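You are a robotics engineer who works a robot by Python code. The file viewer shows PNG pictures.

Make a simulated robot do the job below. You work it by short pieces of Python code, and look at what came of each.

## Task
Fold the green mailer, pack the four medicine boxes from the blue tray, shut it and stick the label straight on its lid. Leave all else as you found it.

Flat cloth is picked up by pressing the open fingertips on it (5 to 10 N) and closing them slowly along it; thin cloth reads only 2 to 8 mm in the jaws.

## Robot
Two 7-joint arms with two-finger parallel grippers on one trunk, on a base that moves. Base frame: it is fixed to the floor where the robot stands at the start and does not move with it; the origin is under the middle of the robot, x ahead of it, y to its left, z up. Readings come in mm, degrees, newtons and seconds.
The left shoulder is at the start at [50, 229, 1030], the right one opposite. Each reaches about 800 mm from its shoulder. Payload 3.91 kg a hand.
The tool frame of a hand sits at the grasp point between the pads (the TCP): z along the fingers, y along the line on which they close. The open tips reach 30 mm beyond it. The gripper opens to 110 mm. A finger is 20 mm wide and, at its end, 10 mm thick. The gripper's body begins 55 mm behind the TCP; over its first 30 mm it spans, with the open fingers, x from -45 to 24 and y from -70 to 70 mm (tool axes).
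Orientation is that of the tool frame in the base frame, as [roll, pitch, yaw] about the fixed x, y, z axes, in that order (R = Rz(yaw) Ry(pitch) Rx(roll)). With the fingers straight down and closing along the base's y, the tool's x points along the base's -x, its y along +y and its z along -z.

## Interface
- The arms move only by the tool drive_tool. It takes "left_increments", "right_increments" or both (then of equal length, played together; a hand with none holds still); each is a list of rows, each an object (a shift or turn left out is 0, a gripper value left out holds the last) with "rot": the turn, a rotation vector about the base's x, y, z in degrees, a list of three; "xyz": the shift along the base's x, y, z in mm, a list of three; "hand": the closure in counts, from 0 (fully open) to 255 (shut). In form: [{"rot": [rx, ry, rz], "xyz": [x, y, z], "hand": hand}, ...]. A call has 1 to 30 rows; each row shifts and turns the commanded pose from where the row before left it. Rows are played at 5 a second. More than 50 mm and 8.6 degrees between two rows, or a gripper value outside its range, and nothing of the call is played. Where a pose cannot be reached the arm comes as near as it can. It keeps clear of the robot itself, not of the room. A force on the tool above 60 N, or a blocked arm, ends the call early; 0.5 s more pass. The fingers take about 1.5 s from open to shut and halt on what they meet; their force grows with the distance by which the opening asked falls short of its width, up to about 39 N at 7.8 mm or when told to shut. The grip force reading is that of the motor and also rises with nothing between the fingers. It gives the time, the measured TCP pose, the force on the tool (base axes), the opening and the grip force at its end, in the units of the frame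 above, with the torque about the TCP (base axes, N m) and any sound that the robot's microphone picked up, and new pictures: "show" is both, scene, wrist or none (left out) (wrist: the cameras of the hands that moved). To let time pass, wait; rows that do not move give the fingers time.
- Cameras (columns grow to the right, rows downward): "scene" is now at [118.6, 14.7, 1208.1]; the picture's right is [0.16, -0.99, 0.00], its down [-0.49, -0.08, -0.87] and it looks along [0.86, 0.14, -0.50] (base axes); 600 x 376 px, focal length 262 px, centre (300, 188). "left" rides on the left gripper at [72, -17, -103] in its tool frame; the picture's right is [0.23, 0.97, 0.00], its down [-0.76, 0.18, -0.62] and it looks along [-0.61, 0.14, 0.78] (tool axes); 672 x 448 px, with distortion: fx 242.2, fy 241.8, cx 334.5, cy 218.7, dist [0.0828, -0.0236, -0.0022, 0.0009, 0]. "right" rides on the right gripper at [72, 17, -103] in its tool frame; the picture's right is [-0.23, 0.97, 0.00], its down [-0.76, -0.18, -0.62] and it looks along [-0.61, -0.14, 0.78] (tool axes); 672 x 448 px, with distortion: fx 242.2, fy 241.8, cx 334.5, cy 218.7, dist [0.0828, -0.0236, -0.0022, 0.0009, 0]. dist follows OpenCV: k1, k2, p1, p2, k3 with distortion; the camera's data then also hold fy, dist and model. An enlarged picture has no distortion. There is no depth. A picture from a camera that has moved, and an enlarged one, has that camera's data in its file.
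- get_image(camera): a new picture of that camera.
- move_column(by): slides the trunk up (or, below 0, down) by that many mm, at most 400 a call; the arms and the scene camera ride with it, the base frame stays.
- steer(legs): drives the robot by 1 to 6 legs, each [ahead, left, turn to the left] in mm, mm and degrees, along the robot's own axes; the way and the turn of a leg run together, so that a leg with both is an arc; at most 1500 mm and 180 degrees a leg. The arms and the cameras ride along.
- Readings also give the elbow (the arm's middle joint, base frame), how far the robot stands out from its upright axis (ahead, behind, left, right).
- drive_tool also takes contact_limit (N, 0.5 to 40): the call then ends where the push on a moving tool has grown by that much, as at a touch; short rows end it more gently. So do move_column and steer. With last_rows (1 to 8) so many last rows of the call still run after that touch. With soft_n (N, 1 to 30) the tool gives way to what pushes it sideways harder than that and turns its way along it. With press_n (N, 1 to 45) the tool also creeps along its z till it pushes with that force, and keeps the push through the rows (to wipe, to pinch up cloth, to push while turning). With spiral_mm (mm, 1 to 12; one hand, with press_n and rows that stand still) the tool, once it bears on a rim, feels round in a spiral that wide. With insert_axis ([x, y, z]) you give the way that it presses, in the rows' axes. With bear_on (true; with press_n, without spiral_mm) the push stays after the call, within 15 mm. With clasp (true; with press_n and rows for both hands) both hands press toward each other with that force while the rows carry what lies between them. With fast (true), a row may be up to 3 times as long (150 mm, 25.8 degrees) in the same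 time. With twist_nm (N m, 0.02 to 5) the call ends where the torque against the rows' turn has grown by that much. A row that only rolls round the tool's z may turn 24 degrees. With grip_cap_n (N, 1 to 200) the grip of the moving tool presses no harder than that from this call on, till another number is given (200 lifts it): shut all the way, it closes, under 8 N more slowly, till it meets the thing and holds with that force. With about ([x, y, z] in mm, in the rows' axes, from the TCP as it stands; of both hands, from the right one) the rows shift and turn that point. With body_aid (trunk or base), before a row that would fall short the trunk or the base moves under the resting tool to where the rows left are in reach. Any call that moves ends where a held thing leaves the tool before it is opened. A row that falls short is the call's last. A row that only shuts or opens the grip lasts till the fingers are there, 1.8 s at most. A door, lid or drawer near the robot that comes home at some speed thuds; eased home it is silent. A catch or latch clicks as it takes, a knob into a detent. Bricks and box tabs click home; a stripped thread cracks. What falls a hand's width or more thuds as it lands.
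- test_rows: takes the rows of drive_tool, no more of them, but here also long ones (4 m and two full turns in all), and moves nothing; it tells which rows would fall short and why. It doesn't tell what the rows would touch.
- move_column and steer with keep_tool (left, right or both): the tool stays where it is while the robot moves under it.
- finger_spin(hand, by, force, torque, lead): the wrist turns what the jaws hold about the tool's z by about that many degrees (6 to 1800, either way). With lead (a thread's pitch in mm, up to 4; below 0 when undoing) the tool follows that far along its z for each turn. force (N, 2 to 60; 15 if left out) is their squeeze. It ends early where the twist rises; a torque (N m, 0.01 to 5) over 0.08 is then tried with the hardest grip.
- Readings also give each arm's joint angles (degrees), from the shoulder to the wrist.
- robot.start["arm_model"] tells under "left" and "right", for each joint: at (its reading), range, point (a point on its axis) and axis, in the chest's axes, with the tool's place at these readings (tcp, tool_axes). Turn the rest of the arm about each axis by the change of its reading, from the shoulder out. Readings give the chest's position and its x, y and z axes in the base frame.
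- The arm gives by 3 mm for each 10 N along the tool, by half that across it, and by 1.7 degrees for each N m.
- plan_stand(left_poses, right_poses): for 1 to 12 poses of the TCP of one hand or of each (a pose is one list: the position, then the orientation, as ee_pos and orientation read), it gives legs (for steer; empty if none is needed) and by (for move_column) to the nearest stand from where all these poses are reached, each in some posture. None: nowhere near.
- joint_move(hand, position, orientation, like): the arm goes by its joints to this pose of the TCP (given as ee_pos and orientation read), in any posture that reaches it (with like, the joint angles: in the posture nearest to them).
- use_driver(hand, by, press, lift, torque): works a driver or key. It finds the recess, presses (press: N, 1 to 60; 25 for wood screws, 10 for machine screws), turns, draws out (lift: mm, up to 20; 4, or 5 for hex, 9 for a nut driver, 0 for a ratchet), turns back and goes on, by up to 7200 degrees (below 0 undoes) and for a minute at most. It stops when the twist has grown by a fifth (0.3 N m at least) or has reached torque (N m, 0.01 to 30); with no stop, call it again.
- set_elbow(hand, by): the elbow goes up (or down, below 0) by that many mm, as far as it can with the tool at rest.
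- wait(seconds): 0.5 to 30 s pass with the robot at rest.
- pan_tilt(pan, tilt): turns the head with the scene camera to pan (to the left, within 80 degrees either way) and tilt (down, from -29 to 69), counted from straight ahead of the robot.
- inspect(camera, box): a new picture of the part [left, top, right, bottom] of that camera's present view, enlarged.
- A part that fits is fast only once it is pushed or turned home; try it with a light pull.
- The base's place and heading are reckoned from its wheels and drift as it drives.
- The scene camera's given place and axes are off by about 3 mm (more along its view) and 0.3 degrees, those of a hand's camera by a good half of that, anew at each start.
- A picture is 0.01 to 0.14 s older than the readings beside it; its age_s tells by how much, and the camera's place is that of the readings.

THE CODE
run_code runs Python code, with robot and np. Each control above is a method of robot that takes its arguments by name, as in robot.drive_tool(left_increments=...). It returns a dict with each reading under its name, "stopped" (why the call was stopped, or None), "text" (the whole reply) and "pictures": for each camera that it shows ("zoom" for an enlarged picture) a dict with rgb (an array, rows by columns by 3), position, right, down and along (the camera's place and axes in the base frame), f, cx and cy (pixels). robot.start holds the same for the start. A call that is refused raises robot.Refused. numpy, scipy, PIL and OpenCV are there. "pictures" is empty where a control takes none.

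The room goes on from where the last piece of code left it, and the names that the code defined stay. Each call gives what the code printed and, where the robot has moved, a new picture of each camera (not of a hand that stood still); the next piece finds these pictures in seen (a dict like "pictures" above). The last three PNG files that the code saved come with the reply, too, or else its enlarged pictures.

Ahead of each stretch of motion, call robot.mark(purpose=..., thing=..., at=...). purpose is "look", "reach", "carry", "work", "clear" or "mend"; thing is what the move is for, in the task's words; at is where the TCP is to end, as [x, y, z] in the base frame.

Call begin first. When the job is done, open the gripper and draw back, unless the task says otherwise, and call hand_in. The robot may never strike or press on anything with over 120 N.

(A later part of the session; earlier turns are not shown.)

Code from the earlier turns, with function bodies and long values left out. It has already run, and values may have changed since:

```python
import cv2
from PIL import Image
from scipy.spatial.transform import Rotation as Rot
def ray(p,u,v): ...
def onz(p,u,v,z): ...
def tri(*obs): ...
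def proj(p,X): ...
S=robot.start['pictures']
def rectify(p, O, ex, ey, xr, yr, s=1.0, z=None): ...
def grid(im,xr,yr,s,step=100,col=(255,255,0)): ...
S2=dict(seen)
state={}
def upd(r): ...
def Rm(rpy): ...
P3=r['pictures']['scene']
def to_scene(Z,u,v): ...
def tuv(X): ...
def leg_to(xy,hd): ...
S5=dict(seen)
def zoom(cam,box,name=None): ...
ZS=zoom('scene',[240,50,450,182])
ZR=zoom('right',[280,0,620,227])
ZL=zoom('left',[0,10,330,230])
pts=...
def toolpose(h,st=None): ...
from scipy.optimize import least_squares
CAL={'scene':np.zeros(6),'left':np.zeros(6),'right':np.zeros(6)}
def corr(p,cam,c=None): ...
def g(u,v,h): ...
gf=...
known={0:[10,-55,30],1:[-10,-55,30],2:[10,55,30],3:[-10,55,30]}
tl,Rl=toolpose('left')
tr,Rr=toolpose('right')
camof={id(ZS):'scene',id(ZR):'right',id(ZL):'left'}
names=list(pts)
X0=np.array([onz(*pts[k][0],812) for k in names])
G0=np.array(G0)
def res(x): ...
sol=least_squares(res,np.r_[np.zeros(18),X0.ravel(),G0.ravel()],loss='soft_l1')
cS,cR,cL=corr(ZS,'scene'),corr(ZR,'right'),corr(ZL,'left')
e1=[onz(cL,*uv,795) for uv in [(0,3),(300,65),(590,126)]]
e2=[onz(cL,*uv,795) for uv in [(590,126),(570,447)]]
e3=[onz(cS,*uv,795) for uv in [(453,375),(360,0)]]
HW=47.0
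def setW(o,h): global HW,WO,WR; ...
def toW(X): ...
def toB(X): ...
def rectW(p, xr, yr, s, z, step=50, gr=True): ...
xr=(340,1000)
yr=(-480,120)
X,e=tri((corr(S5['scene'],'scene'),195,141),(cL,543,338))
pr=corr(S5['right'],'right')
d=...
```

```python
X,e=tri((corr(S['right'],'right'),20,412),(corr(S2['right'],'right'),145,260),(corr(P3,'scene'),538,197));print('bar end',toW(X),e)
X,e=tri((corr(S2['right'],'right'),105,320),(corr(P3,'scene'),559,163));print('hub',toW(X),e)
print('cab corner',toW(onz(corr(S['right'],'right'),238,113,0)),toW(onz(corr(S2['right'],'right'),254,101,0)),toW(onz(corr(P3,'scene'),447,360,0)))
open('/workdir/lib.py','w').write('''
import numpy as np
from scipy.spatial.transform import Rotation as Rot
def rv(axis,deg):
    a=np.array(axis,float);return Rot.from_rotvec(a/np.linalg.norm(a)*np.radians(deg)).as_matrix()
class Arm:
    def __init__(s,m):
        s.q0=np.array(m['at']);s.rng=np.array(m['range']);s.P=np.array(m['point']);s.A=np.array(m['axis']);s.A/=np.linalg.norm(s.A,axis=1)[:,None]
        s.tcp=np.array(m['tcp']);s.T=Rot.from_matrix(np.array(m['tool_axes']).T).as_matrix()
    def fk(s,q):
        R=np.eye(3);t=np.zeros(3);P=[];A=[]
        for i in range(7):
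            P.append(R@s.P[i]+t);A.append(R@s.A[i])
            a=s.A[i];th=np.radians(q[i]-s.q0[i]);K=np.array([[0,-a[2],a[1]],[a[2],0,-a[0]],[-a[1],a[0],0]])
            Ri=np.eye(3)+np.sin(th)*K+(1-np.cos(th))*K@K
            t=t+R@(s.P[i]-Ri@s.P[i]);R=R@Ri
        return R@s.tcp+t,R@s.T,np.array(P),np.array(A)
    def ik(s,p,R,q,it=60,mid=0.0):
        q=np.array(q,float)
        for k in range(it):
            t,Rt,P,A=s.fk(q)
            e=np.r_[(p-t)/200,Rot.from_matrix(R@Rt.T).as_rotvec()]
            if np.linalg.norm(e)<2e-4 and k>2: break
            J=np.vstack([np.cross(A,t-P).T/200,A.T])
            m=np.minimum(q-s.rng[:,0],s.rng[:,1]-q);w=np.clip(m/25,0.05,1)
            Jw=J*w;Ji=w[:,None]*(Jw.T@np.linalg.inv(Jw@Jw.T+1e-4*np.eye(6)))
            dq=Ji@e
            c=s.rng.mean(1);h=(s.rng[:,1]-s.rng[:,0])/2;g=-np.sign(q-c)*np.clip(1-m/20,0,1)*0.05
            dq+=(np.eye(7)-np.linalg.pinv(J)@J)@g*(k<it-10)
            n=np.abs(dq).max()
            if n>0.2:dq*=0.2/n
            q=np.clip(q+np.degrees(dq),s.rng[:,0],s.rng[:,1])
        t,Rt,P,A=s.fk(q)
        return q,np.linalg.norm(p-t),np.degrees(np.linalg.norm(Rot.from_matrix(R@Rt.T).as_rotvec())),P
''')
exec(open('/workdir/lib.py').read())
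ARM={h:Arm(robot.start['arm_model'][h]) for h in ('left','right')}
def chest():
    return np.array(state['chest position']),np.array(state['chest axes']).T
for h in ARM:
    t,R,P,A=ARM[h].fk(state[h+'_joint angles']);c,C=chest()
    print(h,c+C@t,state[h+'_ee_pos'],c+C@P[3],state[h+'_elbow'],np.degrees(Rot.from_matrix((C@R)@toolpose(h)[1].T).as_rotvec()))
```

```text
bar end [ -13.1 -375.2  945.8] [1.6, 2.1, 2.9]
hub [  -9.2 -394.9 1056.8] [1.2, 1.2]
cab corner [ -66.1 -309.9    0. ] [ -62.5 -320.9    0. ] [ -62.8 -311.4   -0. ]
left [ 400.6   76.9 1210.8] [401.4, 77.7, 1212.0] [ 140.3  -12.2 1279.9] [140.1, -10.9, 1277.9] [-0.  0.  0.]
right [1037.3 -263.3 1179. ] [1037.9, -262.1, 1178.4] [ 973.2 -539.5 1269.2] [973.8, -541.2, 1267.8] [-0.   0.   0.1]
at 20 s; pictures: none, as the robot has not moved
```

```python
open('/workdir/lib2.py','w').write('''
from scipy.spatial import cKDTree
from scipy.spatial.transform import Slerp
def unit(v): v=np.array(v,float);return v/np.linalg.norm(v)
def ori(z,x):
    z=unit(z);x=np.array(x,float);x=unit(x-z*(x@z));return np.stack([x,np.cross(z,x),z],1)
def oriT(az,tilt,roll=0):
    """fingers point toward azimuth az (W, deg), tilt from straight down; camera on the upper/forward side; roll about tool z"""
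    a,t=np.radians(az),np.radians(tilt);h=np.array([np.cos(a),np.sin(a),0])
    R=ori(h*np.sin(t)+np.array([0,0,-np.cos(t)]),h*np.cos(t)+np.array([0,0,np.sin(t)]))
    return R@rv([0,0,1],roll)
def poseW(h):
    t,R=toolpose(h);return toW(t),WR.T@R
def cnt(w): return int(np.clip(round(255*(1-w/110.)),0,255))
def at(pt,R,off=(0,0,30)): return np.array(pt,float)-R@np.array(off,float)
# ---------- blank model
BL,BW,BH=231.,149.5,70.
def panels(ang):
    a=lambda k:ang.get(k,0.)
    out={};I=np.eye(3)
    def child(F,o,d,th):
        R,t=F;d=np.array([d[0],d[1],0.]);e=np.cross(d,[0,0,1.])
        R0=np.stack([e,d,[0,0,1.]],1)@rv([1,0,0],th)
        return R@R0,t+R@np.array([o[0],o[1],0.])
    F0=(I,np.zeros(3));out['base']=(F0,[(-BL/2,-BW/2),(BL/2,-BW/2),(BL/2,BW/2),(-BL/2,BW/2)])
    for nm,s,H in (('front',-1,69.5),('back',1,71.)):
        F=child(F0,(0,s*BW/2),(0,s),a(nm));out[nm]=(F,[(-113,0),(113,0),(113,H),(-113,H)])
        for sd,k in (('R',1),('L',-1)):
            q=k*s;E=child(F,(q*113,0),(q,0),a(nm+sd))
            out[nm+sd]=(E,[(-q*2,0),(-q*68,0),(-q*65,46),(-q*52,69),(-q*5,69),(-q*2,66)])
    Fl=child(out['back'][0],(0,71),(0,1),a('lid'));out['lid']=(Fl,[(-103.5,0),(103.5,0),(103.5,143.5),(-103.5,143.5)])
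    Ft=child(Fl,(0,143.5),(0,1),a('tuck'));out['tuck']=(Ft,[(-100.5,0),(100.5,0),(100.5,44),(95,58),(81,64),(-81,64),(-95,58),(-100.5,44)])
    for sd,q in (('R',1),('L',-1)):
        D=child(Fl,(q*103.5,0),(q,0),a('dust'+sd))
        out['dust'+sd]=(D,[(-q*u,v) for u,v in [(2,0),(136,0),(114,63),(62,63),(38,50),(18,32),(7,16)]])
        Sd=child(F0,(q*BL/2,0),(q,0),a('side'+sd));out['side'+sd]=(Sd,[(-75,0),(75,0),(75,71),(-75,71)])
        Sp=child(Sd,(0,71),(0,1),a('roll'+sd)/2);out['spine'+sd]=(Sp,[(-75,0),(75,0),(75,7),(-75,7)])
        In=child(Sp,(0,7),(0,1),a('roll'+sd)/2);out['inner'+sd]=(In,[(-71.5,0),(71.5,0),(68.5,70),(-68.5,70)])
    return out
def boxF(B): return rv([0,0,1],B['yaw']),np.array([B['x'],B['y'],B['z']])
def b2w(B,p): R,t=boxF(B);return np.array(p,float)@R.T+t
def w2b(B,p): R,t=boxF(B);return (np.array(p,float)-t)@R
def ppt(B,name,u,v,w=0):
    (R,t),_=panels(B)[name];return b2w(B,R@np.array([u,v,w],float)+t)
def polysW(B):
    return {k:b2w(B,np.array([[u,v,0] for u,v in P])@R.T+t) for k,((R,t),P) in panels(B).items()}
def overlay(p,B,s=1,col=(255,0,0),im=None):
    im=cv2.resize(np.ascontiguousarray(p['rgb']),None,fx=s,fy=s,interpolation=cv2.INTER_CUBIC) if im is None else im
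    for k,P in polysW(B).items():
        Q=np.vstack([np.linspace(P[i],P[(i+1)%len(P)],8) for i in range(len(P))]);Qb=toB(Q)
        d=Qb-p['position'];dz=d@p['along'];ok=dz>0.45*np.linalg.norm(d,axis=1)
        uv=proj(p,Qb)*s-0.5
        for i in range(len(uv)-1):
            if ok[i] and ok[i+1]: cv2.line(im,tuple(int(v) for v in uv[i]*16),tuple(int(v) for v in uv[i+1]*16),col,1,cv2.LINE_AA,4)
    return im
# ---------- hand model
def boxpts(lo,hi,st=5):
    g=[np.linspace(l,h,max(2,int(np.ceil((h-l)/st))+1)) for l,h in zip(lo,hi)]
    P=np.stack(np.meshgrid(*g,indexing='ij'),-1).reshape(-1,3)
    return P[np.any((np.abs(P-lo)<1e-6)|(np.abs(P-hi)<1e-6),1)]
_hc={}
def handpts(h,w):
    k=(h,int(round(w)))
    if k not in _hc:
        w=k[1];sg=-1 if h=='left' else 1
        f=np.vstack([boxpts((-10,w/2,2),(10,w/2+10,30),3.4),boxpts((-10,w/2,-55),(10,w/2+14,2),4)])
        cam=boxpts((58,-2,-140),(105,40,-88),7);cam[:,1]*=sg
        br=boxpts((24,2,-140),(60,25,-115),8);br[:,1]*=sg
        a=np.linspace(0,2*np.pi,28,endpoint=False)
        cyl=np.array([[50*np.cos(t),50*np.sin(t),z] for t in a for z in np.arange(-240,-114,10)])
        _hc[k]={'f+':f,'f-':f*[1,-1,1],'body':np.vstack([boxpts((-45,-64,-115),(24,64,-55),7),boxpts((-12,-w/2-15,-68),(12,w/2+15,-55),7)]),'cam':np.vstack([cam,br]),'wrist':cyl}
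    return _hc[k]
def sdbox(P,lo,hi):
    d=np.maximum(np.array(lo)-P,P-np.array(hi));return np.linalg.norm(np.maximum(d,0),axis=1)+np.minimum(d.max(1),0)
def dpoly(P,R,t,poly):
    Q=(P-t)@R;V=np.array(poly,float);E=np.roll(V,-1,0)-V
    D=Q[:,None,:2]-V[None];s=np.clip((D*E).sum(2)/(E*E).sum(1),0,1);dd=np.linalg.norm(D-s[...,None]*E,axis=2).min(1)
    cr=E[None,:,0]*D[...,1]-E[None,:,1]*D[...,0];ins=np.all(cr>=0,1)|np.all(cr<=0,1)
    return np.hypot(np.where(ins,0,dd),Q[:,2]+1)-1
def envd(P):
    o={k:sdbox(P,*b).min() for k,b in ENV.items()}
    if 'cardtilt' in ENV2:
        lo,hi,n,c=ENV2['cardtilt'];o['card']=np.maximum(sdbox(P,lo,hi),((P-c)@n)).min()
    return o
def clear(h,p,R,w,B=None,lim=12):
    out={}
    if B is not None: pn=panels(B)
    for part,P in handpts(h,w).items():
        Q=P@R.T+p
        for k,d in envd(Q).items():
            if d<lim: out[part+':'+k]=d
        if B is not None:
            Qb=w2b(B,Q)
            for k,((Rp,tp),poly) in pn.items():
                d=dpoly(Qb,Rp,tp,poly).min()
                if d<lim: out[part+':'+k]=d
    return out
def fmt(d): return ' '.join('%s=%.0f'%(k,v) for k,v in sorted(d.items(),key=lambda kv:kv[1]))
def handsd(L,Rr):
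    a=np.vstack(list(handpts('left',L[2]).values()))@L[1].T+L[0];b=np.vstack(list(handpts('right',Rr[2]).values()))@Rr[1].T+Rr[0]
    return cKDTree(a).query(b)[0].min()
# ---------- paths: lists of (p,R,w)
def seg(a,b,n=None,v=40,wv=8):
    if n is None:
        n=int(max(1,np.ceil(max(np.linalg.norm(b[0]-a[0])/v,np.degrees(np.linalg.norm(Rot.from_matrix(b[1]@a[1].T).as_rotvec()))/wv))))
    r=Rot.from_matrix(b[1]@a[1].T).as_rotvec()
    return [(a[0]+(b[0]-a[0])*s,Rot.from_rotvec(r*s).as_matrix()@a[1],a[2]+(b[2]-a[2])*s) for s in np.arange(1,n+1)/n]
def path(*wp,v=40,wv=8):
    o=[]
    for a,b in zip(wp[:-1],wp[1:]): o+=seg(a,b,v=v,wv=wv)
    return o
def smooth(start,P,k=1):
    P=list(P)
    for _ in range(k):
        Q=[start]+P;N=[]
        for i in range(1,len(Q)-1):
            a,b,c=Q[i-1],Q[i],Q[i+1]
            r=(Rot.from_matrix(a[1]@b[1].T).as_rotvec()+Rot.from_matrix(c[1]@b[1].T).as_rotvec())/4
            N.append(((a[0]+2*b[0]+c[0])/4,Rot.from_rotvec(r).as_matrix()@b[1],b[2]))
        P=N+[Q[-1]]
    return P
def resample(start,P,n):
    Q=[start]+list(P);o=[]
    for s in np.arange(1,n+1)/n*len(P):
        i=min(int(s),len(P)-1);f=s-i;a,b=Q[i],Q[i+1];r=Rot.from_matrix(b[1]@a[1].T).as_rotvec()
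        o.append((a[0]+(b[0]-a[0])*f,Rot.from_rotvec(r*f).as_matrix()@a[1],a[2]+(b[2]-a[2])*f))
    return o
CMD={}
def sync(h,w=None):
    p,R=poseW(h);CMD[h]=(p,R,CMD[h][2] if (w is None and h in CMD) else (110. if w is None else w));return CMD[h]
def rows_of(a,P):
    o=[]
    for b in P:
        o.append({'xyz':[round(float(v),3) for v in WR@(b[0]-a[0])],'rot':[round(float(v),4) for v in WR@np.degrees(Rot.from_matrix(b[1]@a[1].T).as_rotvec())],'hand':cnt(b[2])});a=b
    return o
def simarm(h,P,q=None,dz=0):
    c,C=chest();c=c+[0,0,dz];q=np.array(state[h+'_joint angles'] if q is None else q,float);o=[]
    for p,R,w in P:
        q,ep,er,J=ARM[h].ik(C.T@(toB(p)-c),C.T@WR@R,q);o.append((q,ep,er,toW(J@C.T+c)))
    return o
def armpts(J):
    return np.vstack([np.linspace(J[1],J[3],8),np.linspace(J[3],J[5],8)])
def check(left=None,right=None,B=None,lim=12,every=1,dz=0,q0=None,verbose=True):
    PP={'left':left,'right':right};n=max(len(v) for v in PP.values() if v);res={}
    for h,P in PP.items():
        if not P: continue
        sm=simarm(h,P,None if q0 is None else q0.get(h),dz);res[h]=sm[-1][0]
        for i,((p,R,w),(q,ep,er,J)) in enumerate(zip(P,sm)):
            Bi=B[min(i,len(B)-1)] if isinstance(B,list) else B
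            c=clear(h,p,R,w,Bi,lim);A=armpts(J)
            for k,d in envd(A).items():
                if d-55<lim+15: c['arm:'+k]=d-55
            if Bi is not None:
                for k,((Rp,tp),poly) in panels(Bi).items():
                    d=dpoly(w2b(Bi,A),Rp,tp,poly).min()-52
                    if d<lim+10: c['arm:'+k]=d
            o='right' if h=='left' else 'left';Po=PP[o][min(i,len(PP[o])-1)] if PP[o] else CMD[o]
            d=handsd((p,R,w),Po) if h=='left' else handsd(Po,(p,R,w))
            if d<lim+20: c['hands']=d
            if verbose and (c or ep>1 or er>1 or i%every==every-1 or i==len(P)-1):
                print(h[0],i,np.round(p).astype(int),'q',np.round(q).astype(int),'el',np.round(J[3]).astype(int),'IKERR %.0f %.0f'%(ep,er) if ep>1 or er>1 else '',fmt(c))
    return res
def brief(r):
    print('t %.1f'%r['time_s'],'STOP: %s'%r['stopped'] if r['stopped'] else '')
    for h in ('left','right'):
        p,R=poseW(h);c=CMD[h]
        print(' ',h,p,'err',p-c[0],'%.1fdeg'%np.degrees(np.linalg.norm(Rot.from_matrix(R@c[1].T).as_rotvec())),'F',np.array(r[h+'_wrist_force'])@WR,'w',r[h+'_opening'],'g',r[h+'_gripper_force'],'q',np.round(r[h+'_joint angles']).astype(int),'el',np.round(toW(r[h+'_elbow'])).astype(int))
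    std=('time_s','left_','right_','trunk travel','robot x','stands out','chest ','head pan','left joints','right joints')
    for l in r['text'].split('\\n'):
        if not l.startswith(std) or 'mean' in l: print('  >',l)
def kw_of(left,right):
    kw={}
    if left and right:
        n=max(len(left),len(right));left=left+[left[-1]]*(n-len(left));right=right+[right[-1]]*(n-len(right))
    if left: kw['left_increments']=rows_of(CMD['left'],left)
    if right: kw['right_increments']=rows_of(CMD['right'],right)
    return kw
def test(left=None,right=None):
    print(robot.test_rows(**kw_of(left,right))['text'])
def go(left=None,right=None,quiet=False,**k):
    n=max(len(left or []),len(right or []))
    if left and right: left=left+[left[-1]]*(n-len(left));right=right+[right[-1]]*(n-len(right))
    for i in range(0,n,30):
        l=left[i:i+30] if left else None;rr=right[i:i+30] if right else None
        r=upd(robot.drive_tool(**kw_of(l,rr),**k))
        for h,P in (('left',l),('right',rr)):
            if P:
                CMD[h]=P[-1]
                if r['stopped'] or 'press_n' in k or 'soft_n' in k: sync(h)
        if r['stopped']: break
    if not quiet: brief(r)
    return r
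def mark(purpose,thing,p):
    robot.mark(purpose=purpose,thing=thing,at=[round(float(v),1) for v in toB(p[0] if isinstance(p,tuple) else p)])
def pic(cam): return corr(robot.get_image(camera=cam)['pictures'][cam],cam)
def zm(cam,box): return corr(zoom(cam,box),cam)
def zmW(cam,P,m=15):
    p=pic(cam);uv=proj(p,toB(np.atleast_2d(P)));H,W=p['rgb'].shape[:2]
    lo=uv.min(0)-m;hi=uv.max(0)+m;c=(lo+hi)/2;w=min(W,max(hi[0]-lo[0],(hi[1]-lo[1])*W/H,W/6));hh=w*H/W
    x0=np.clip(c[0]-w/2,0,W-w);y0=np.clip(c[1]-hh/2,0,H-hh)
    return zm(cam,[x0,y0,x0+w,y0+hh])
def save(im,n,gam=1):
    if gam!=1: im=np.clip(255*(im/255.)**gam,0,255).astype(np.uint8)
    Image.fromarray(im).save(n)
''')
exec(open('/workdir/lib2.py').read())
ZT=795.
ENV={'table':((362,-272,ZT-30),(1490,327,ZT)),'door':((625,-1400,0),(690,-436,2100)),'dhandle':((570,-540,900),(640,-505,1240)),'cab':((-900,-1400,0),(-60,-310,1900)),'chandle':((-60,-430,935),(8,-360,1180)),'cardfoot':((579,100,ZT),(1010,294,ZT+4))}
ENV2={'cardtilt':((579,100,ZT),(1010,294,1068),unit([0,268,150]),np.array([579,294,ZT]))}
B=dict(x=653.7,y=-55.2,z=797.,yaw=180+2.7)
B['yaw']=180+2.7
sync('left');sync('right')
save(overlay(cS,B,2),'a.png');save(overlay(cR,B,2),'b.png');save(overlay(cL,B,2),'c.png')
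```

```text
at 20 s; pictures: a.png, b.png, c.png
```

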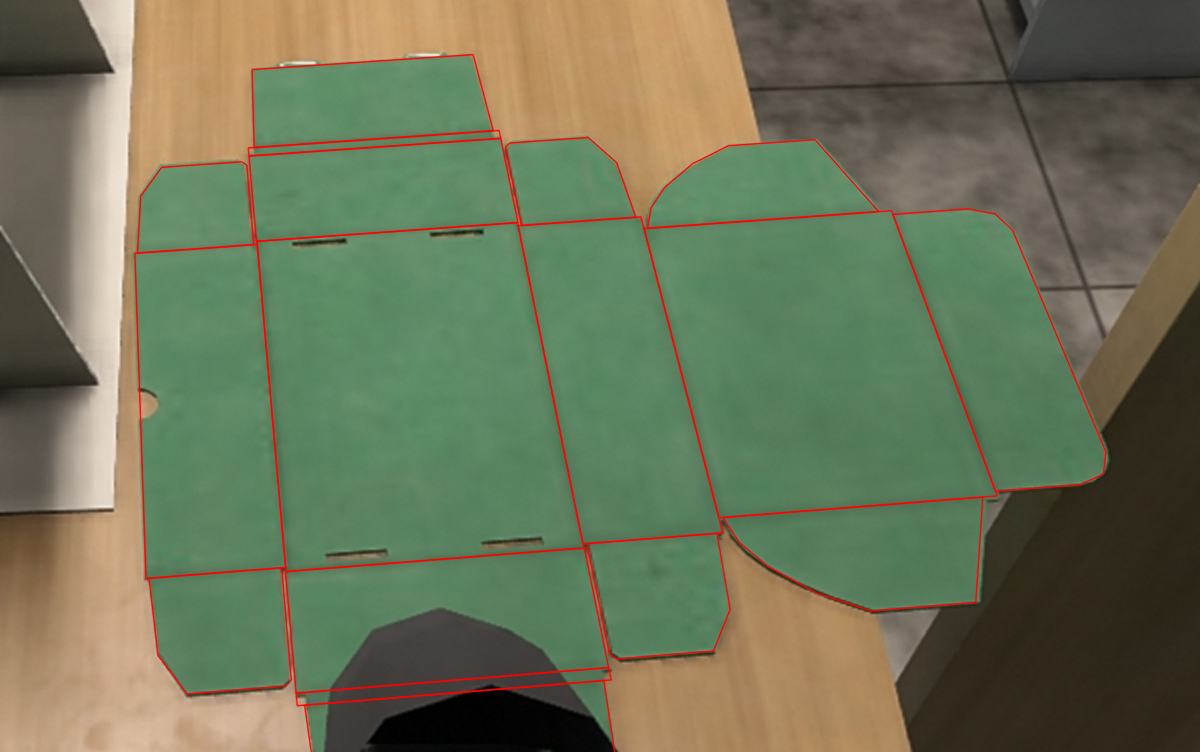

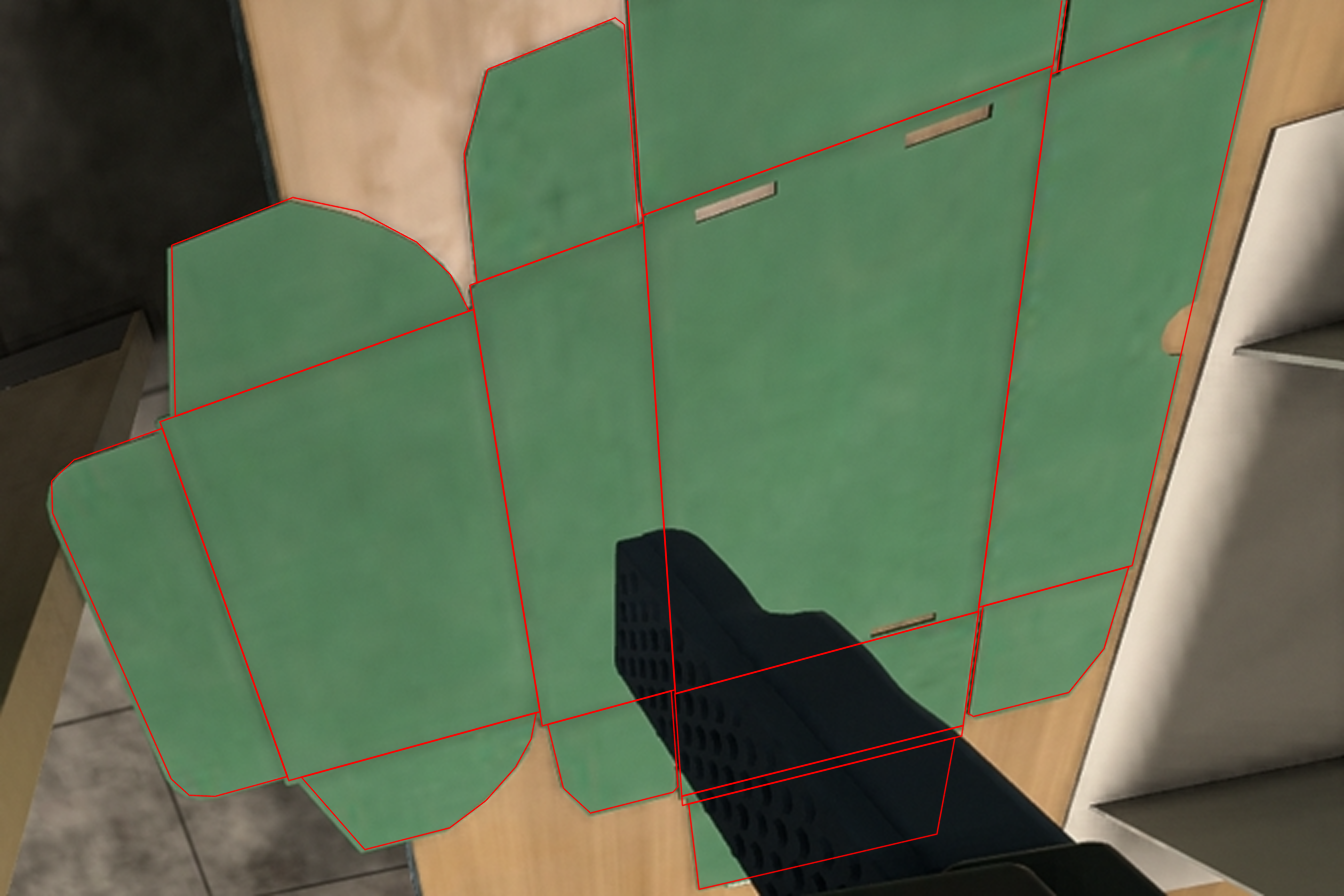

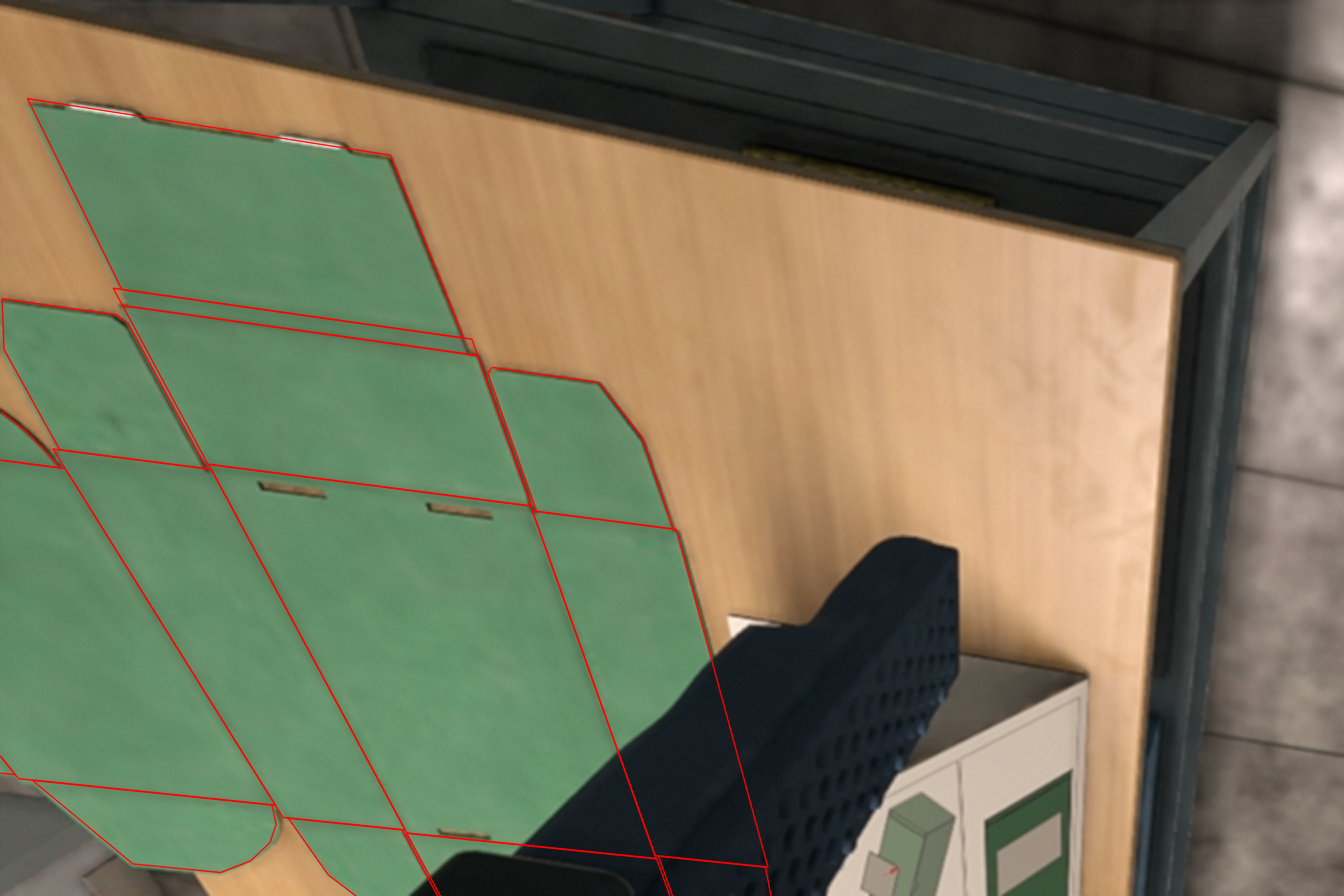

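```python
DZ=-150
def lowered(c): return (c[0]+[0,0,DZ],c[1],c[2])
Rp=oriT(87,28)
pp=b2w(B,[35,35,0])
press=(at(pp,Rp,(-10,0,30)),Rp,60.)
above=(press[0]+[0,0,12],Rp,60.)
r0=lowered(CMD['right']);l0=lowered(CMD['left'])
PR=smooth(r0,path(r0,(above[0]+[-10,-20,60],Rp,60.),above))
dragv=np.array([-197,-12,0.])
PR2=path(press,(press[0]+dragv,Rp,60.))
B1=dict(B);B1['x']+=dragv[0];B1['y']+=dragv[1]
RL=oriT(-87,42)
def fold_tip(Bx,th,s=17.,H=69.5,name='front',u=None,R=RL,xoff=0):
    Bt=dict(Bx);Bt[name]=th
    t=np.degrees(np.arccos(-R[2,2]))
    if th<90-t: return at(ppt(Bt,name,u,H,-2),R,(10,0,30-s)),Bt
    return at(ppt(Bt,name,u,H-s,-2),R,(10,0,30)),Bt
p0,_=fold_tip(B1,0,u=-110);print(p0)
lw=(p0+[0,45,40],RL,0.)
PL=smooth(l0,path(l0,lw))
old=dict(CMD);CMD['left']=l0;CMD['right']=r0
q=check(PL,PR,B,dz=DZ,every=4)
CMD['left']=lw
q2=check(None,PR2,None,dz=DZ,q0=q,every=3)
CMD['right']=PR2[-1]
F=[fold_tip(B1,th,u=-110) for th in range(0,141,10)]
check([(p,RL,0.) for p,_ in F],None,[b for _,b in F],dz=DZ,q0=q)
CMD.update(old)
```

```text
[339.2  87.8 798. ]
l 3 [345 317 993] q [  72   82  -60  120  -71  100 -112] el [ 131  529 1112]  
l 7 [342 235 924] q [ 62  79 -66 124 -71  77 -82] el [ 146  524 1091]  
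l 11 [340 153 855] q [ 52  72 -73 127 -83  50 -50] el [ 165  511 1055]  
l 12 [339 133 838] q [ 50  70 -75 127 -89  44 -40] el [ 171  506 1042]  
r 3 [ 549 -240  986] q [  83   32  -67   67  -93  105 -116] el [ 301 -394 1096]  
r 7 [ 580 -179  943] q [ 78  24 -62  57 -93  97 -89] el [ 319 -352 1066]  
r 11 [ 609 -118  895] q [ 72  16 -60  49 -95  84 -65] el [ 326 -312 1038]  
r 13 [620 -97 840] q [ 70   9 -61  38 -96  78 -69] el [ 329 -278 1023]  
r 0 [581 -99 828] q [ 64  18 -61  58 -97  77 -59] el [ 307 -323  996]  f+:table=2 f-:table=2
r 1 [ 541 -102  828] q [ 60  25 -62  73 -98  77 -52] el [ 286 -357  983]  f+:table=2 f-:table=2
r 2 [ 502 -104  828] q [  56   31  -62   85 -100   76  -46] el [ 266 -384  975]  f+:table=2 f-:table=2
r 3 [ 463 -107  828] q [  53   36  -62   96 -101   75  -40] el [ 246 -407  971]  f+:table=2 f-:table=2
r 4 [ 423 -109  828] q [  50   40  -62  105 -103   74  -35] el [ 225 -427  969]  f+:table=2 f-:table=2
l 0 [339  88 798] q [  47   59  -79  123 -102   41  -31] el [ 202  477 1004]  f+:front=0 f-:front=0 f+:frontR=1 f-:frontR=3 f-:table=9
l 1 [339  87 810] q [  48   60  -79  124 -101   42  -30] el [ 202  479 1009]  f+:front=0 f-:front=0 f+:frontR=1 f-:frontR=3 f-:table=11
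l 2 [339  84 822] q [  50   60  -78  125 -101   44  -28] el [ 205  479 1012]  f+:front=0 f-:front=0 f+:frontR=1 f-:frontR=2 f-:table=12
l 3 [340  80 833] q [  51   59  -77  126 -101   45  -26] el [ 209  477 1013]  f+:frontR=0 f+:front=0 f-:front=0 f-:frontR=2
l 4 [340  73 843] q [  52   58  -77  127 -101   46  -24] el [ 214  474 1014]  f+:frontR=0 f+:front=0 f-:front=0 f-:frontR=2
l 5 [340  65 852] q [  53   57  -76  128 -102   48  -21] el [ 220  470 1013]  f+:frontR=-0 f+:front=-0 f-:front=-0 f-:frontR=2
l 6 [341  58 857] q [  54   56  -76  128 -103   49  -19] el [ 226  465 1012]  f+:frontR=-0 f+:front=0 f-:front=0 f-:frontR=2
l 7 [341  50 861] q [  55   54  -76  128 -104   50  -18] el [ 233  459 1010]  f+:frontR=-0 f+:front=-0 f-:front=-0 f-:frontR=2
l 8 [341  41 864] q [  55   52  -76  128 -105   50  -16] el [ 240  453 1007]  f+:frontR=-0 f+:front=-0 f-:front=-0 f-:frontR=2
l 9 [342  32 865] q [  55   51  -76  127 -106   51  -14] el [ 246  446 1004]  f+:frontR=-0 f+:front=-0 f-:front=-0 f-:frontR=2
l 10 [342  23 865] q [  56   49  -76  127 -107   51  -12] el [ 252  438 1000]  f+:frontR=-0 f+:front=0 f-:front=0 f-:frontR=2
l 11 [343  14 863] q [  56   47  -77  126 -109   52  -11] el [258 431 996]  f+:frontR=-0 f+:front=-0 f-:front=-0 f-:frontR=2
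l 12 [343   5 859] q [  55   45  -77  125 -110   52  -10] el [262 423 991]  f+:frontR=-0 f+:front=-0 f-:front=-0 f-:frontR=2
l 13 [343  -2 854] q [  55   43  -78  124 -111   52   -9] el [266 417 987]  f+:frontR=-0 f+:front=0 f-:front=0 f-:frontR=2
l 14 [344  -9 848] q [  54   42  -78  123 -113   52   -9] el [268 410 982]  f+:frontR=-1 f+:front=-1 f-:front=-1 f-:frontR=2
at 20 s; pictures: none, as the robot has not moved
```

```python
mark("reach","green mailer",above)
upd(robot.move_column(by=-150));r=upd(robot.pan_tilt(pan=0,tilt=42))
sync('left');sync('right');S6=corr(r['pictures']['scene'],'scene')
PR=smooth(CMD['right'],path(CMD['right'],(above[0]+[-10,-20,60],Rp,60.),above))
lw=(p0+[0,70,60],RL,0.)
PL=resample(CMD['left'],path(CMD['left'],lw),len(PR))
test(PL,PR)
r=go(PL,PR)
```

```text
every row is in reach
t 27.4 
  left [337.9 154.1 858.6] err [-1.3 -3.7  0.6] 0.2deg F [ 0.1 -0.4 -0.8] w 0.0 g 29.9 q [ 66  75 -89 128 -80  42 -46] el [ 162  519 1081]
  right [620.3 -96.  840.4] err [0.2 1.  0.2] 0.1deg F [-0.7  0.5 -0.4] w 60.0 g 0.1 q [ 73  11 -72  38 -85  74 -69] el [ 338 -284 1036]
  > stops so far: 1
at 27 s; pictures: scene, right, left
```

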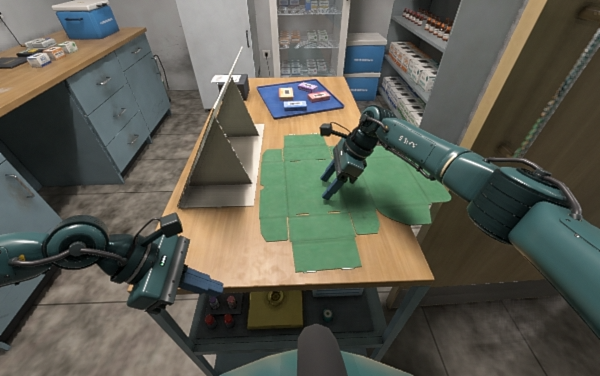

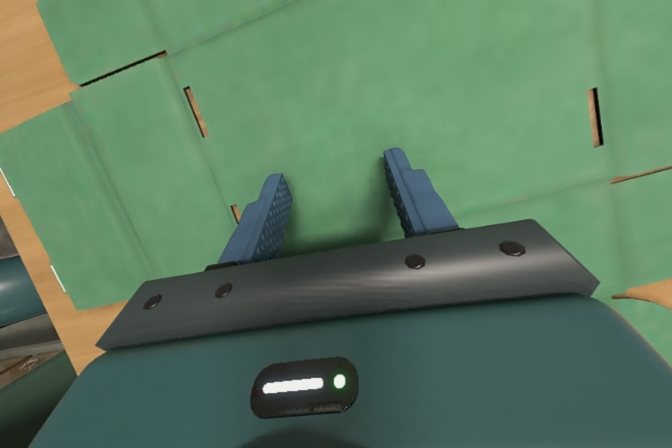

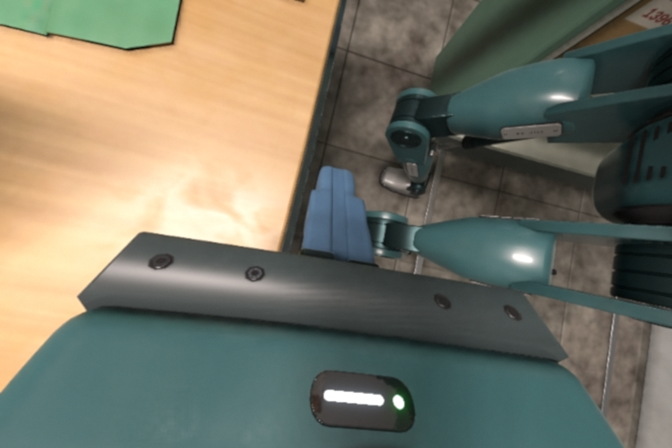

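```python
S7=dict(seen)
mark("reach","green mailer base",press)
P=seg(CMD['right'],(above[0]+[0,0,-24],Rp,60.),n=8)
r=go(None,P,contact_limit=4)
p,R=poseW('right');print('tip edge',p+R@[-10,35,30],p+R@[-10,-35,30])
print(r['text'])
```

```text
t 28.8 STOP: stopped in row 4 (right hand): the force on the tool changed by as much as was asked; the commanded pose now lies on the row's line, as far along as the tool got
  left [338.  154.5 858.6] err [-1.2 -3.3  0.6] 0.2deg F [ 0.8  1.2 -0.2] w 0.0 g 30.3 q [ 66  76 -89 128 -80  42 -46] el [ 162  519 1081]
  right [620.5 -97.5 833.8] err [0. 0. 0.] 0.0deg F [-0.1 -0.1  0.2] w 60.0 g 0.2 q [ 73  11 -72  38 -85  74 -69] el [ 333 -282 1035]
  > stops so far: 1
  > stopped in row 4 (right hand): the force on the tool changed by as much as was asked; the commanded pose now lies on the row's line, as far along as the tool got
tip edge [655.8 -94.1 802.6] [585.9 -90.3 802.6]
time_s: 28.8
left_ee_pos: [577.2, -92.5, 858.6]
left_orientation: [-180.0, -42.1, -39.0]
left_wrist_force: [-0.4, 1.4, -0.2]
left_ft_torque: [0.04, -0.01, 0.03]
left_opening: 0.0
left_gripper_force: 30.3
left_joint angles: [65.5, 75.5, -89.3, 128.3, -79.9, 41.8, -45.7]
left_elbow: [188.1, 19.4, 1080.6]
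right_ee_pos: [953.4, -49.8, 833.8]
right_orientation: [-180.0, -28.1, 135.1]
right_wrist_force: [0.0, -0.1, 0.2]
right_ft_torque: [-0.01, 0.02, -0.03]
right_opening: 60.0
right_gripper_force: 0.2
right_joint angles: [72.9, 10.9, -72.5, 37.8, -85.1, 74.0, -69.3]
right_elbow: [899.4, -387.4, 1034.7]
right joints allow a turn about the tool's z of: [240.0, -100.0]
trunk travel left (down, up): [-339.0, 164.0]
robot x, y, heading: [467.1, -447.4, 45.6]
stands out: [681.0, 295.0, 586.0, 338.0]
chest position: [467.0, -446.2, 1119.0]
chest axes: [[0.6998, 0.7143, 0.0], [-0.7143, 0.6998, 0.0], [0.0, 0.0, 1.0]]
head pan, tilt: [-0.1, 42.1]
stops so far: 1
stopped in row 4 (right hand): the force on the tool changed by as much as was asked; the commanded pose now lies on the row's line, as far along as the tool got
at 29 s; pictures: scene, right
```

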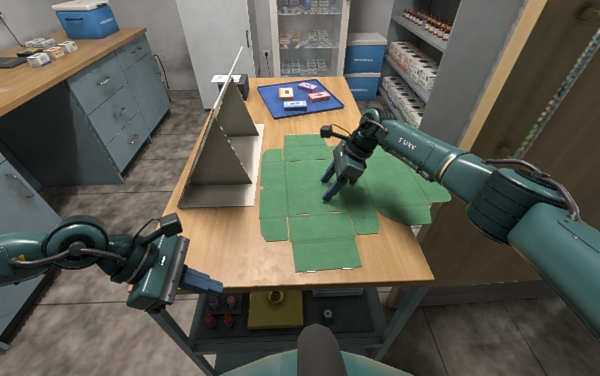

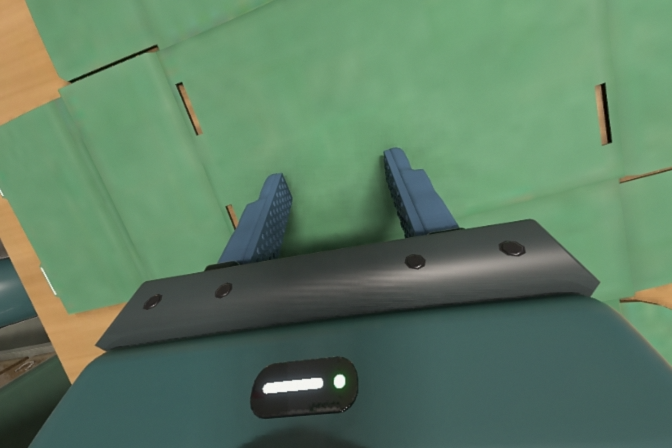

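```python
S8=dict(seen)
mark("work","green mailer base",CMD['right'])
c0=CMD['right']
r=go(None,[c0]*5,press_n=8)
p,R=poseW('right');print('tip edge',p+R@[-10,35,30],p+R@[-10,-35,30], np.array(r['right_ft_torque'])@WR*1000)
S9=pic('right');ZS9=zm('scene',[250,120,460,252])
```

```text
t 29.9 
  left [337.5 154.4 858.7] err [-1.7 -3.5  0.7] 0.3deg F [-0.6  0.2  0.1] w 0.0 g 29.9 q [ 66  75 -89 128 -80  42 -46] el [ 162  519 1081]
  right [620.7 -97.  834.1] err [0. 0. 0.] 0.0deg F [-1.9 -3.3  7. ] w 60.0 g 0.4 q [ 73  11 -72  37 -85  74 -70] el [ 331 -281 1037]
  > left_mean force: [0.15, 0.0, 0.09]
  > right_mean force: [1.2, -2.65, 6.12]
  > stops so far: 1
tip edge [655.9 -93.6 802.9] [586.  -89.9 802.9] [-31.7  65.5  40. ]
at 30 s; pictures: scene, 047_zoom.png
```

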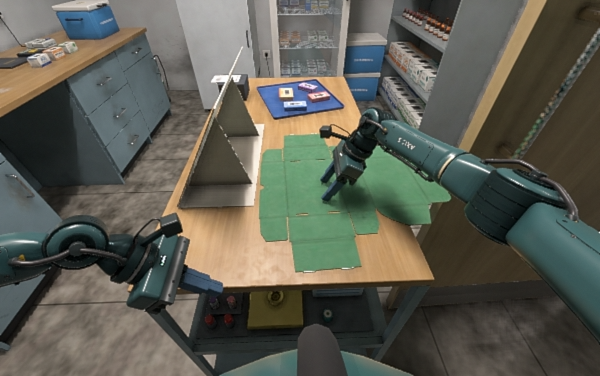

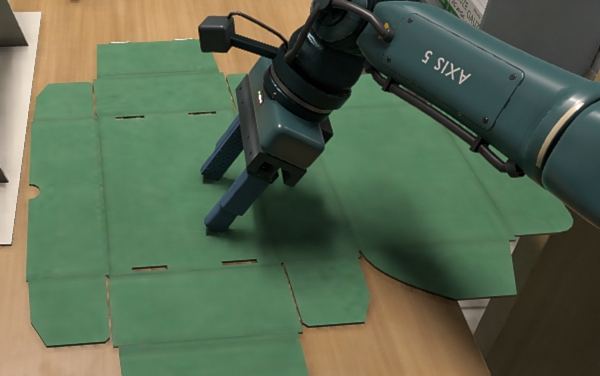

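```python
from scipy.ndimage import map_coordinates
def green(rgb):
    f=rgb.astype(np.float32);return f[...,1]-np.maximum(f[...,0],f[...,2])
ZR9a=zoom('right',[0,0,336,224]);ZR9b=zoom('right',[400,30,672,211]);ZS9r=zoom('scene',[250,120,460,252]);R9=robot.get_image(camera='right')['pictures']['right']
L9=robot.get_image(camera='left')['pictures']['left']
# outer outline segments in the blank frame (CCW not needed): (p0,p1,outward normal)
segs=[]
def addseg(a,b,n):
    for sx in (1,-1): segs.append((np.array([sx*a[0],a[1]]),np.array([sx*b[0],b[1]]),unit([sx*n[0],n[1]]),len(segs)//2))
addseg((20,-144.25),(108,-144.25),(0,-1));addseg((118,-142.5),(155,-140),(0.06,-1));addseg((163,-137.5),(178,-129),(0.5,-0.87));addseg((182,-123),(182,-84),(1,0))
addseg((197,-71.4),(260,-68.6),(0.04,-1));addseg((197,71.4),(260,68.6),(0.04,1));addseg((263.5,-20),(263.5,20),(1,0));addseg((263.5,56),(263.5,66),(1,0));addseg((263.5,-56),(263.5,-66),(1,0))
addseg((182,84),(182,123),(1,0));addseg((163,139),(178,130),(0.5,0.87));addseg((166.5,212),(166.5,256),(1,0));addseg((110,279.5),(162,261.5),(0.33,0.94));addseg((100.5,294),(100.5,330),(1,0));addseg((5,353.25),(76,353.25),(0,1))
# slots: long sides and ends
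for cy in (39,-39):
    addseg((107.5,cy-11),(107.5,cy+11),(1,0));addseg((111.5,cy-11),(111.5,cy+11),(-1,0));addseg((109.2,cy-15),(109.8,cy-15),(0,1));addseg((109.2,cy+15),(109.8,cy+15),(0,-1))
def edge_obs(p,P,N,rng_mm=3.0):
    """P: W points, N: outward W normals. returns pixel of the green edge, or nan"""
    G=green(p['rgb']);out=[];H,W=G.shape
    ts=np.linspace(-rng_mm,rng_mm,41)
    for X,n in zip(P,N):
        Q=toB(X[None]+ts[:,None]*n[None]);d=Q[20]-p['position']
        if d@p['along']<0.5*np.linalg.norm(d): out.append([np.nan]*2);continue
        uv=proj(p,Q)
        if uv.min()<2 or uv[:,0].max()>W-2 or uv[:,1].max()>H-2: out.append([np.nan]*2);continue
        gv=map_coordinates(G,[uv[:,1]-.5,uv[:,0]-.5],order=1)
        hi=gv[:5].mean()
        if hi<18 or gv.min()>hi*0.35: out.append([np.nan]*2);continue
        lo=max(gv.min(),-hi);th=(hi+lo)/2;i=np.argmax(gv<th)
        if i<3: out.append([np.nan]*2);continue
        f=(gv[i-1]-th)/(gv[i-1]-gv[i]);out.append(uv[i-1]*(1-f)+uv[i]*f)
    return np.array(out)
views=[(ZS,'scene',None),(ZS9r,'scene',None),(ZR,'right',None),(ZL,'left',None),(R9,'right',None),(ZR9a,'right',None),(ZR9b,'right',None),(L9,'left',None),(S7['right'],'right',None)]
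SP=[];SN=[];SI=[]
for a_,b_,n_,i in segs:
    for s in np.linspace(0,1,2 if np.linalg.norm(a_-b_)<15 else 4): SP.append(a_+(b_-a_)*s);SN.append(n_);SI.append(i)
SP=np.c_[np.array(SP),np.zeros(len(SP))];SN=np.c_[np.array(SN),np.zeros(len(SN))];SI=np.array(SI);ns=SI.max()+1
# init with z=803
def unpack(x):
    return {'scene':x[:6],'left':x[6:12],'right':x[12:18]},dict(x=x[18],y=x[19],z=x[20],yaw=x[21]),x[22],x[23:23+ns],x[23+ns:].reshape(-1,3)
x=np.r_[CAL['scene'],CAL['left'],CAL['right'],B['x'],B['y'],797,B['yaw'],1,np.zeros(ns),sol.x[18+3*len(names):]]
def mp(Bx,sc,off): return b2w(Bx,SP*sc+SN*off[SI][:,None]),SN@boxF(Bx)[0].T
for it,(rg,zs) in enumerate([(6,3),(4,0.7),(3,0.7)]):
    c,Bx,sc,off,G=unpack(x);P,N=mp(Bx,sc,off)
    obs=[edge_obs(corr(p,cam,c[cam]),P,N,rg) for p,cam,_ in views]
    def res2(x,det=False):
        c,Bx,sc,off,G=unpack(x);P,N=mp(Bx,sc,off);r=[];dd=[]
        for (p,cam,_),o in zip(views,obs):
            ok=~np.isnan(o[:,0])
            if not ok.any(): continue
            q=corr(p,cam,c[cam]);u0=proj(q,toB(P[ok]));T=np.cross(N[ok],[0,0,1]);ut=proj(q,toB(P[ok]+T))-u0;un=proj(q,toB(P[ok]+N[ok]))-u0
            nn=np.c_[-ut[:,1],ut[:,0]];e=((o[ok]-u0)*nn).sum(1)/(un*nn).sum(1);r+=list(e/0.5);dd.append((ok.sum(),round(float(np.median(np.abs(e))),2)))
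        for i,((a_,b_),Pg) in enumerate(zip(gf,G)):
            r+=list((proj(corr(S5['left'],'left',c['left']),tl+Rl@Pg)[0]-g(*a_,'left'))/0.7)
            r+=list((proj(corr(S5['right'],'right',c['right']),tr+Rr@(Pg*[1,-1,1]))[0]-g(*b_,'right'))/0.7)
            r+=list((Pg-known[i])/0.8) if i<4 else [(Pg[0]-24)/1.0]
        r+=list(x[:3]/0.3)+list(x[3:6]/3)+list(x[6:9]/0.3)+list(x[9:12]/2.5)+list(x[12:15]/0.3)+list(x[15:18]/2.5)+[(Bx['z']-803)/zs]+list(off/1.0)
        return dd if det else np.array(r)
    s2=least_squares(res2,x,loss='soft_l1',x_scale='jac');x=s2.x
    np.set_printoptions(precision=2);print(x[:18].reshape(3,6),x[18:23],res2(x,True))
print(x[23:23+ns]);np.set_printoptions(precision=1)
```

```text
[[-0.23 -0.39 -0.03 -3.77 -2.01 -4.21]
 [ 0.23 -0.06 -0.05  0.81 -2.23 -2.55]
 [-0.1   0.1  -0.11 -0.48  1.54  0.5 ]] [653.86 -56.01 801.59 182.79   1.  ] [(np.int64(146), 0.15), (np.int64(106), 0.17), (np.int64(108), 0.16), (np.int64(80), 0.25), (np.int64(45), 0.22), (np.int64(24), 0.19), (np.int64(12), 0.08), (np.int64(8), 0.56), (np.int64(44), 0.48)]
[[-0.24 -0.38 -0.02 -3.83 -2.36 -4.46]
 [ 0.25 -0.07 -0.05  0.95 -2.02 -2.59]
 [-0.08  0.09 -0.09 -0.61  1.72  0.36]] [653.75 -56.13 801.88 182.77   1.  ] [(np.int64(147), 0.15), (np.int64(108), 0.19), (np.int64(109), 0.14), (np.int64(82), 0.32), (np.int64(45), 0.17), (np.int64(24), 0.24), (np.int64(12), 0.12), (np.int64(11), 0.9), (np.int64(45), 0.47)]
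[[-0.25 -0.38 -0.02 -3.85 -2.39 -4.48]
 [ 0.25 -0.07 -0.05  0.98 -2.02 -2.58]
 [-0.08  0.09 -0.09 -0.64  1.72  0.38]] [653.75 -56.13 801.88 182.77   1.  ] [(np.int64(147), 0.14), (np.int64(108), 0.18), (np.int64(109), 0.13), (np.int64(82), 0.29), (np.int64(44), 0.17), (np.int64(24), 0.26), (np.int64(12), 0.14), (np.int64(11), 0.89), (np.int64(45), 0.45)]
[ 0.78  0.15 -0.05  0.37 -0.27 -0.37 -0.73 -0.68 -0.75  0.52 -1.35  0.19  1.78 -0.29  1.11 -0.51  0.09  0.14 -0.18 -0.55  0.18 -0.25  0.1 ]
at 30 s; pictures: 049_zoom.png, 050_zoom.png, 051_zoom.png
```

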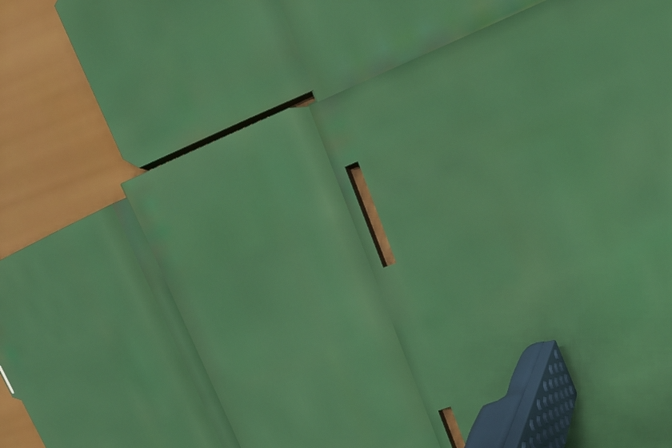

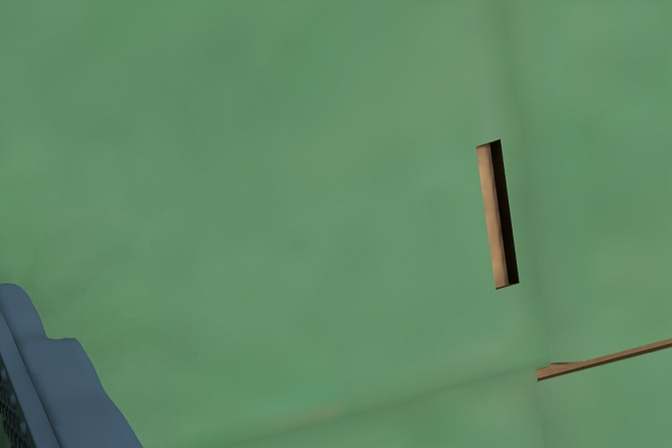

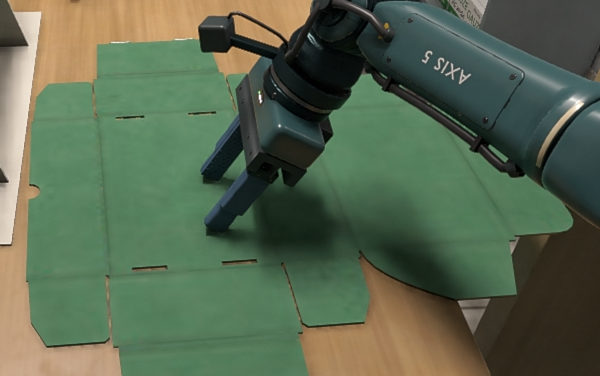

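```python
c,Bx,sc,EOFF,G=unpack(x)
for k in CAL: CAL[k]=c[k].copy()
print(sc)
B=dict(x=653.75,y=-56.1,z=802.5,yaw=182.8);ZT=800.
cS,cR,cL=corr(ZS,'scene'),corr(ZR,'right'),corr(ZL,'left')
print([toW(onz(cL,*uv,800)) for uv in [(0,3),(300,65),(590,126)]],[toW(onz(cS,*uv,800)) for uv in [(453,375),(360,0)]])
ENV['table']=((362,-272,ZT-30),(1490,327,ZT))
sync('right');c0=CMD['right']
end=(c0[0]+dragv,c0[1],60.)
P=smooth(c0,seg(c0,end,n=9))+[end]*2
mark("carry","green mailer",end)
r=go(None,P,press_n=8,bear_on=True)
```

```text
1.0016660310906904
[array([ 361.8, -130.9,  800. ]), array([361.2,  87.7, 800. ]), array([361.5, 325.9, 800. ])] [array([ 421.1, -272.4,  800. ]), array([ 966.8, -273.5,  800. ])]
t 32.4 
  left [337.7 154.6 858.5] err [-1.4 -3.3  0.5] 0.3deg F [0.2 1.1 0.3] w 0.0 g 30.0 q [ 66  75 -89 128 -80  42 -46] el [ 162  519 1081]
  right [ 427.6 -105.3  833.3] err [0. 0. 0.] 0.0deg F [ 4.9  0.7 11.6] w 59.3 g 0.1 q [ 62  43 -76 106 -96  64 -33] el [ 242 -439 1011]
  > left_mean force: [0.22, 0.22, 0.0]
  > right_mean force: [3.53, 4.34, 12.95]
  > stops so far: 1
at 32 s; pictures: scene, right
```

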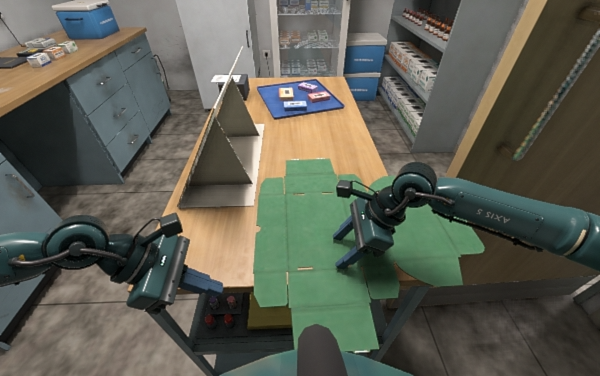

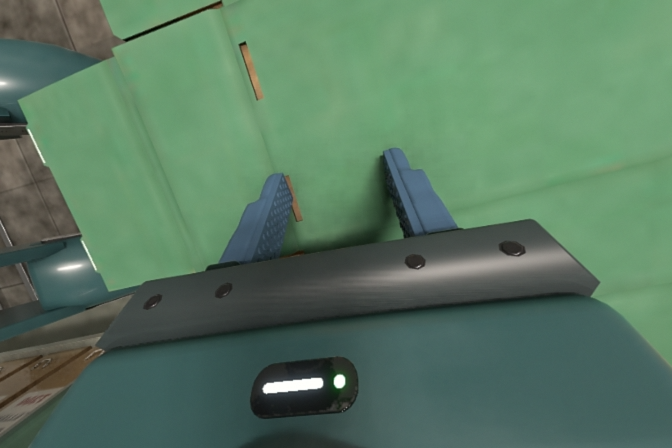

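```python
def fitflat(B0,ps,use=None,rgs=(8,4,2.5)):
    Bx=dict(B0);m=np.ones(len(SP),bool) if use is None else use(SP)
    for rg in rgs:
        P,N=mp(Bx,1.0016,EOFF);obs=[edge_obs(p,P[m],N[m],rg) for p in ps]
        def rs(y):
            Bt=dict(Bx,x=y[0],y=y[1],yaw=y[2]);P,N=mp(Bt,1.0016,EOFF);P=P[m];N=N[m];r=[]
            for q,o in zip(ps,obs):
                ok=~np.isnan(o[:,0])
                if not ok.any(): continue
                u0=proj(q,toB(P[ok]));T=np.cross(N[ok],[0,0,1]);ut=proj(q,toB(P[ok]+T))-u0;un=proj(q,toB(P[ok]+N[ok]))-u0
                nn=np.c_[-ut[:,1],ut[:,0]];r+=list(((o[ok]-u0)*nn).sum(1)/(un*nn).sum(1))
            return np.array(r)
        s=least_squares(rs,[Bx['x'],Bx['y'],Bx['yaw']],loss='cauchy',f_scale=rg/4)
        Bx.update(x=float(s.x[0]),y=float(s.x[1]),yaw=float(s.x[2]))
    print('fit',{k:round(v,1) for k,v in Bx.items()},len(s.fun),'med %.2f'%np.median(np.abs(s.fun)));return Bx
Z=zm('scene',[230,150,500,320]);Rc=pic('right');Lc=pic('left')
print(toW(onz(Z,*(np.array([305-230,269-150])*600/270),802.5)))
B=fitflat(dict(B,x=653.7-160,y=-62),[Z,Rc,Lc],rgs=(14,8,4,2.5))
save(overlay(Z,B,2),'a.png');save(overlay(Lc,B,2),'b.png')
```

```text
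[392.5 -19.8 802.5]
fit {'x': 505.7, 'y': -57.4, 'z': 802.5, 'yaw': 181.5} 166 med 0.27
at 32 s; pictures: a.png, b.png
```

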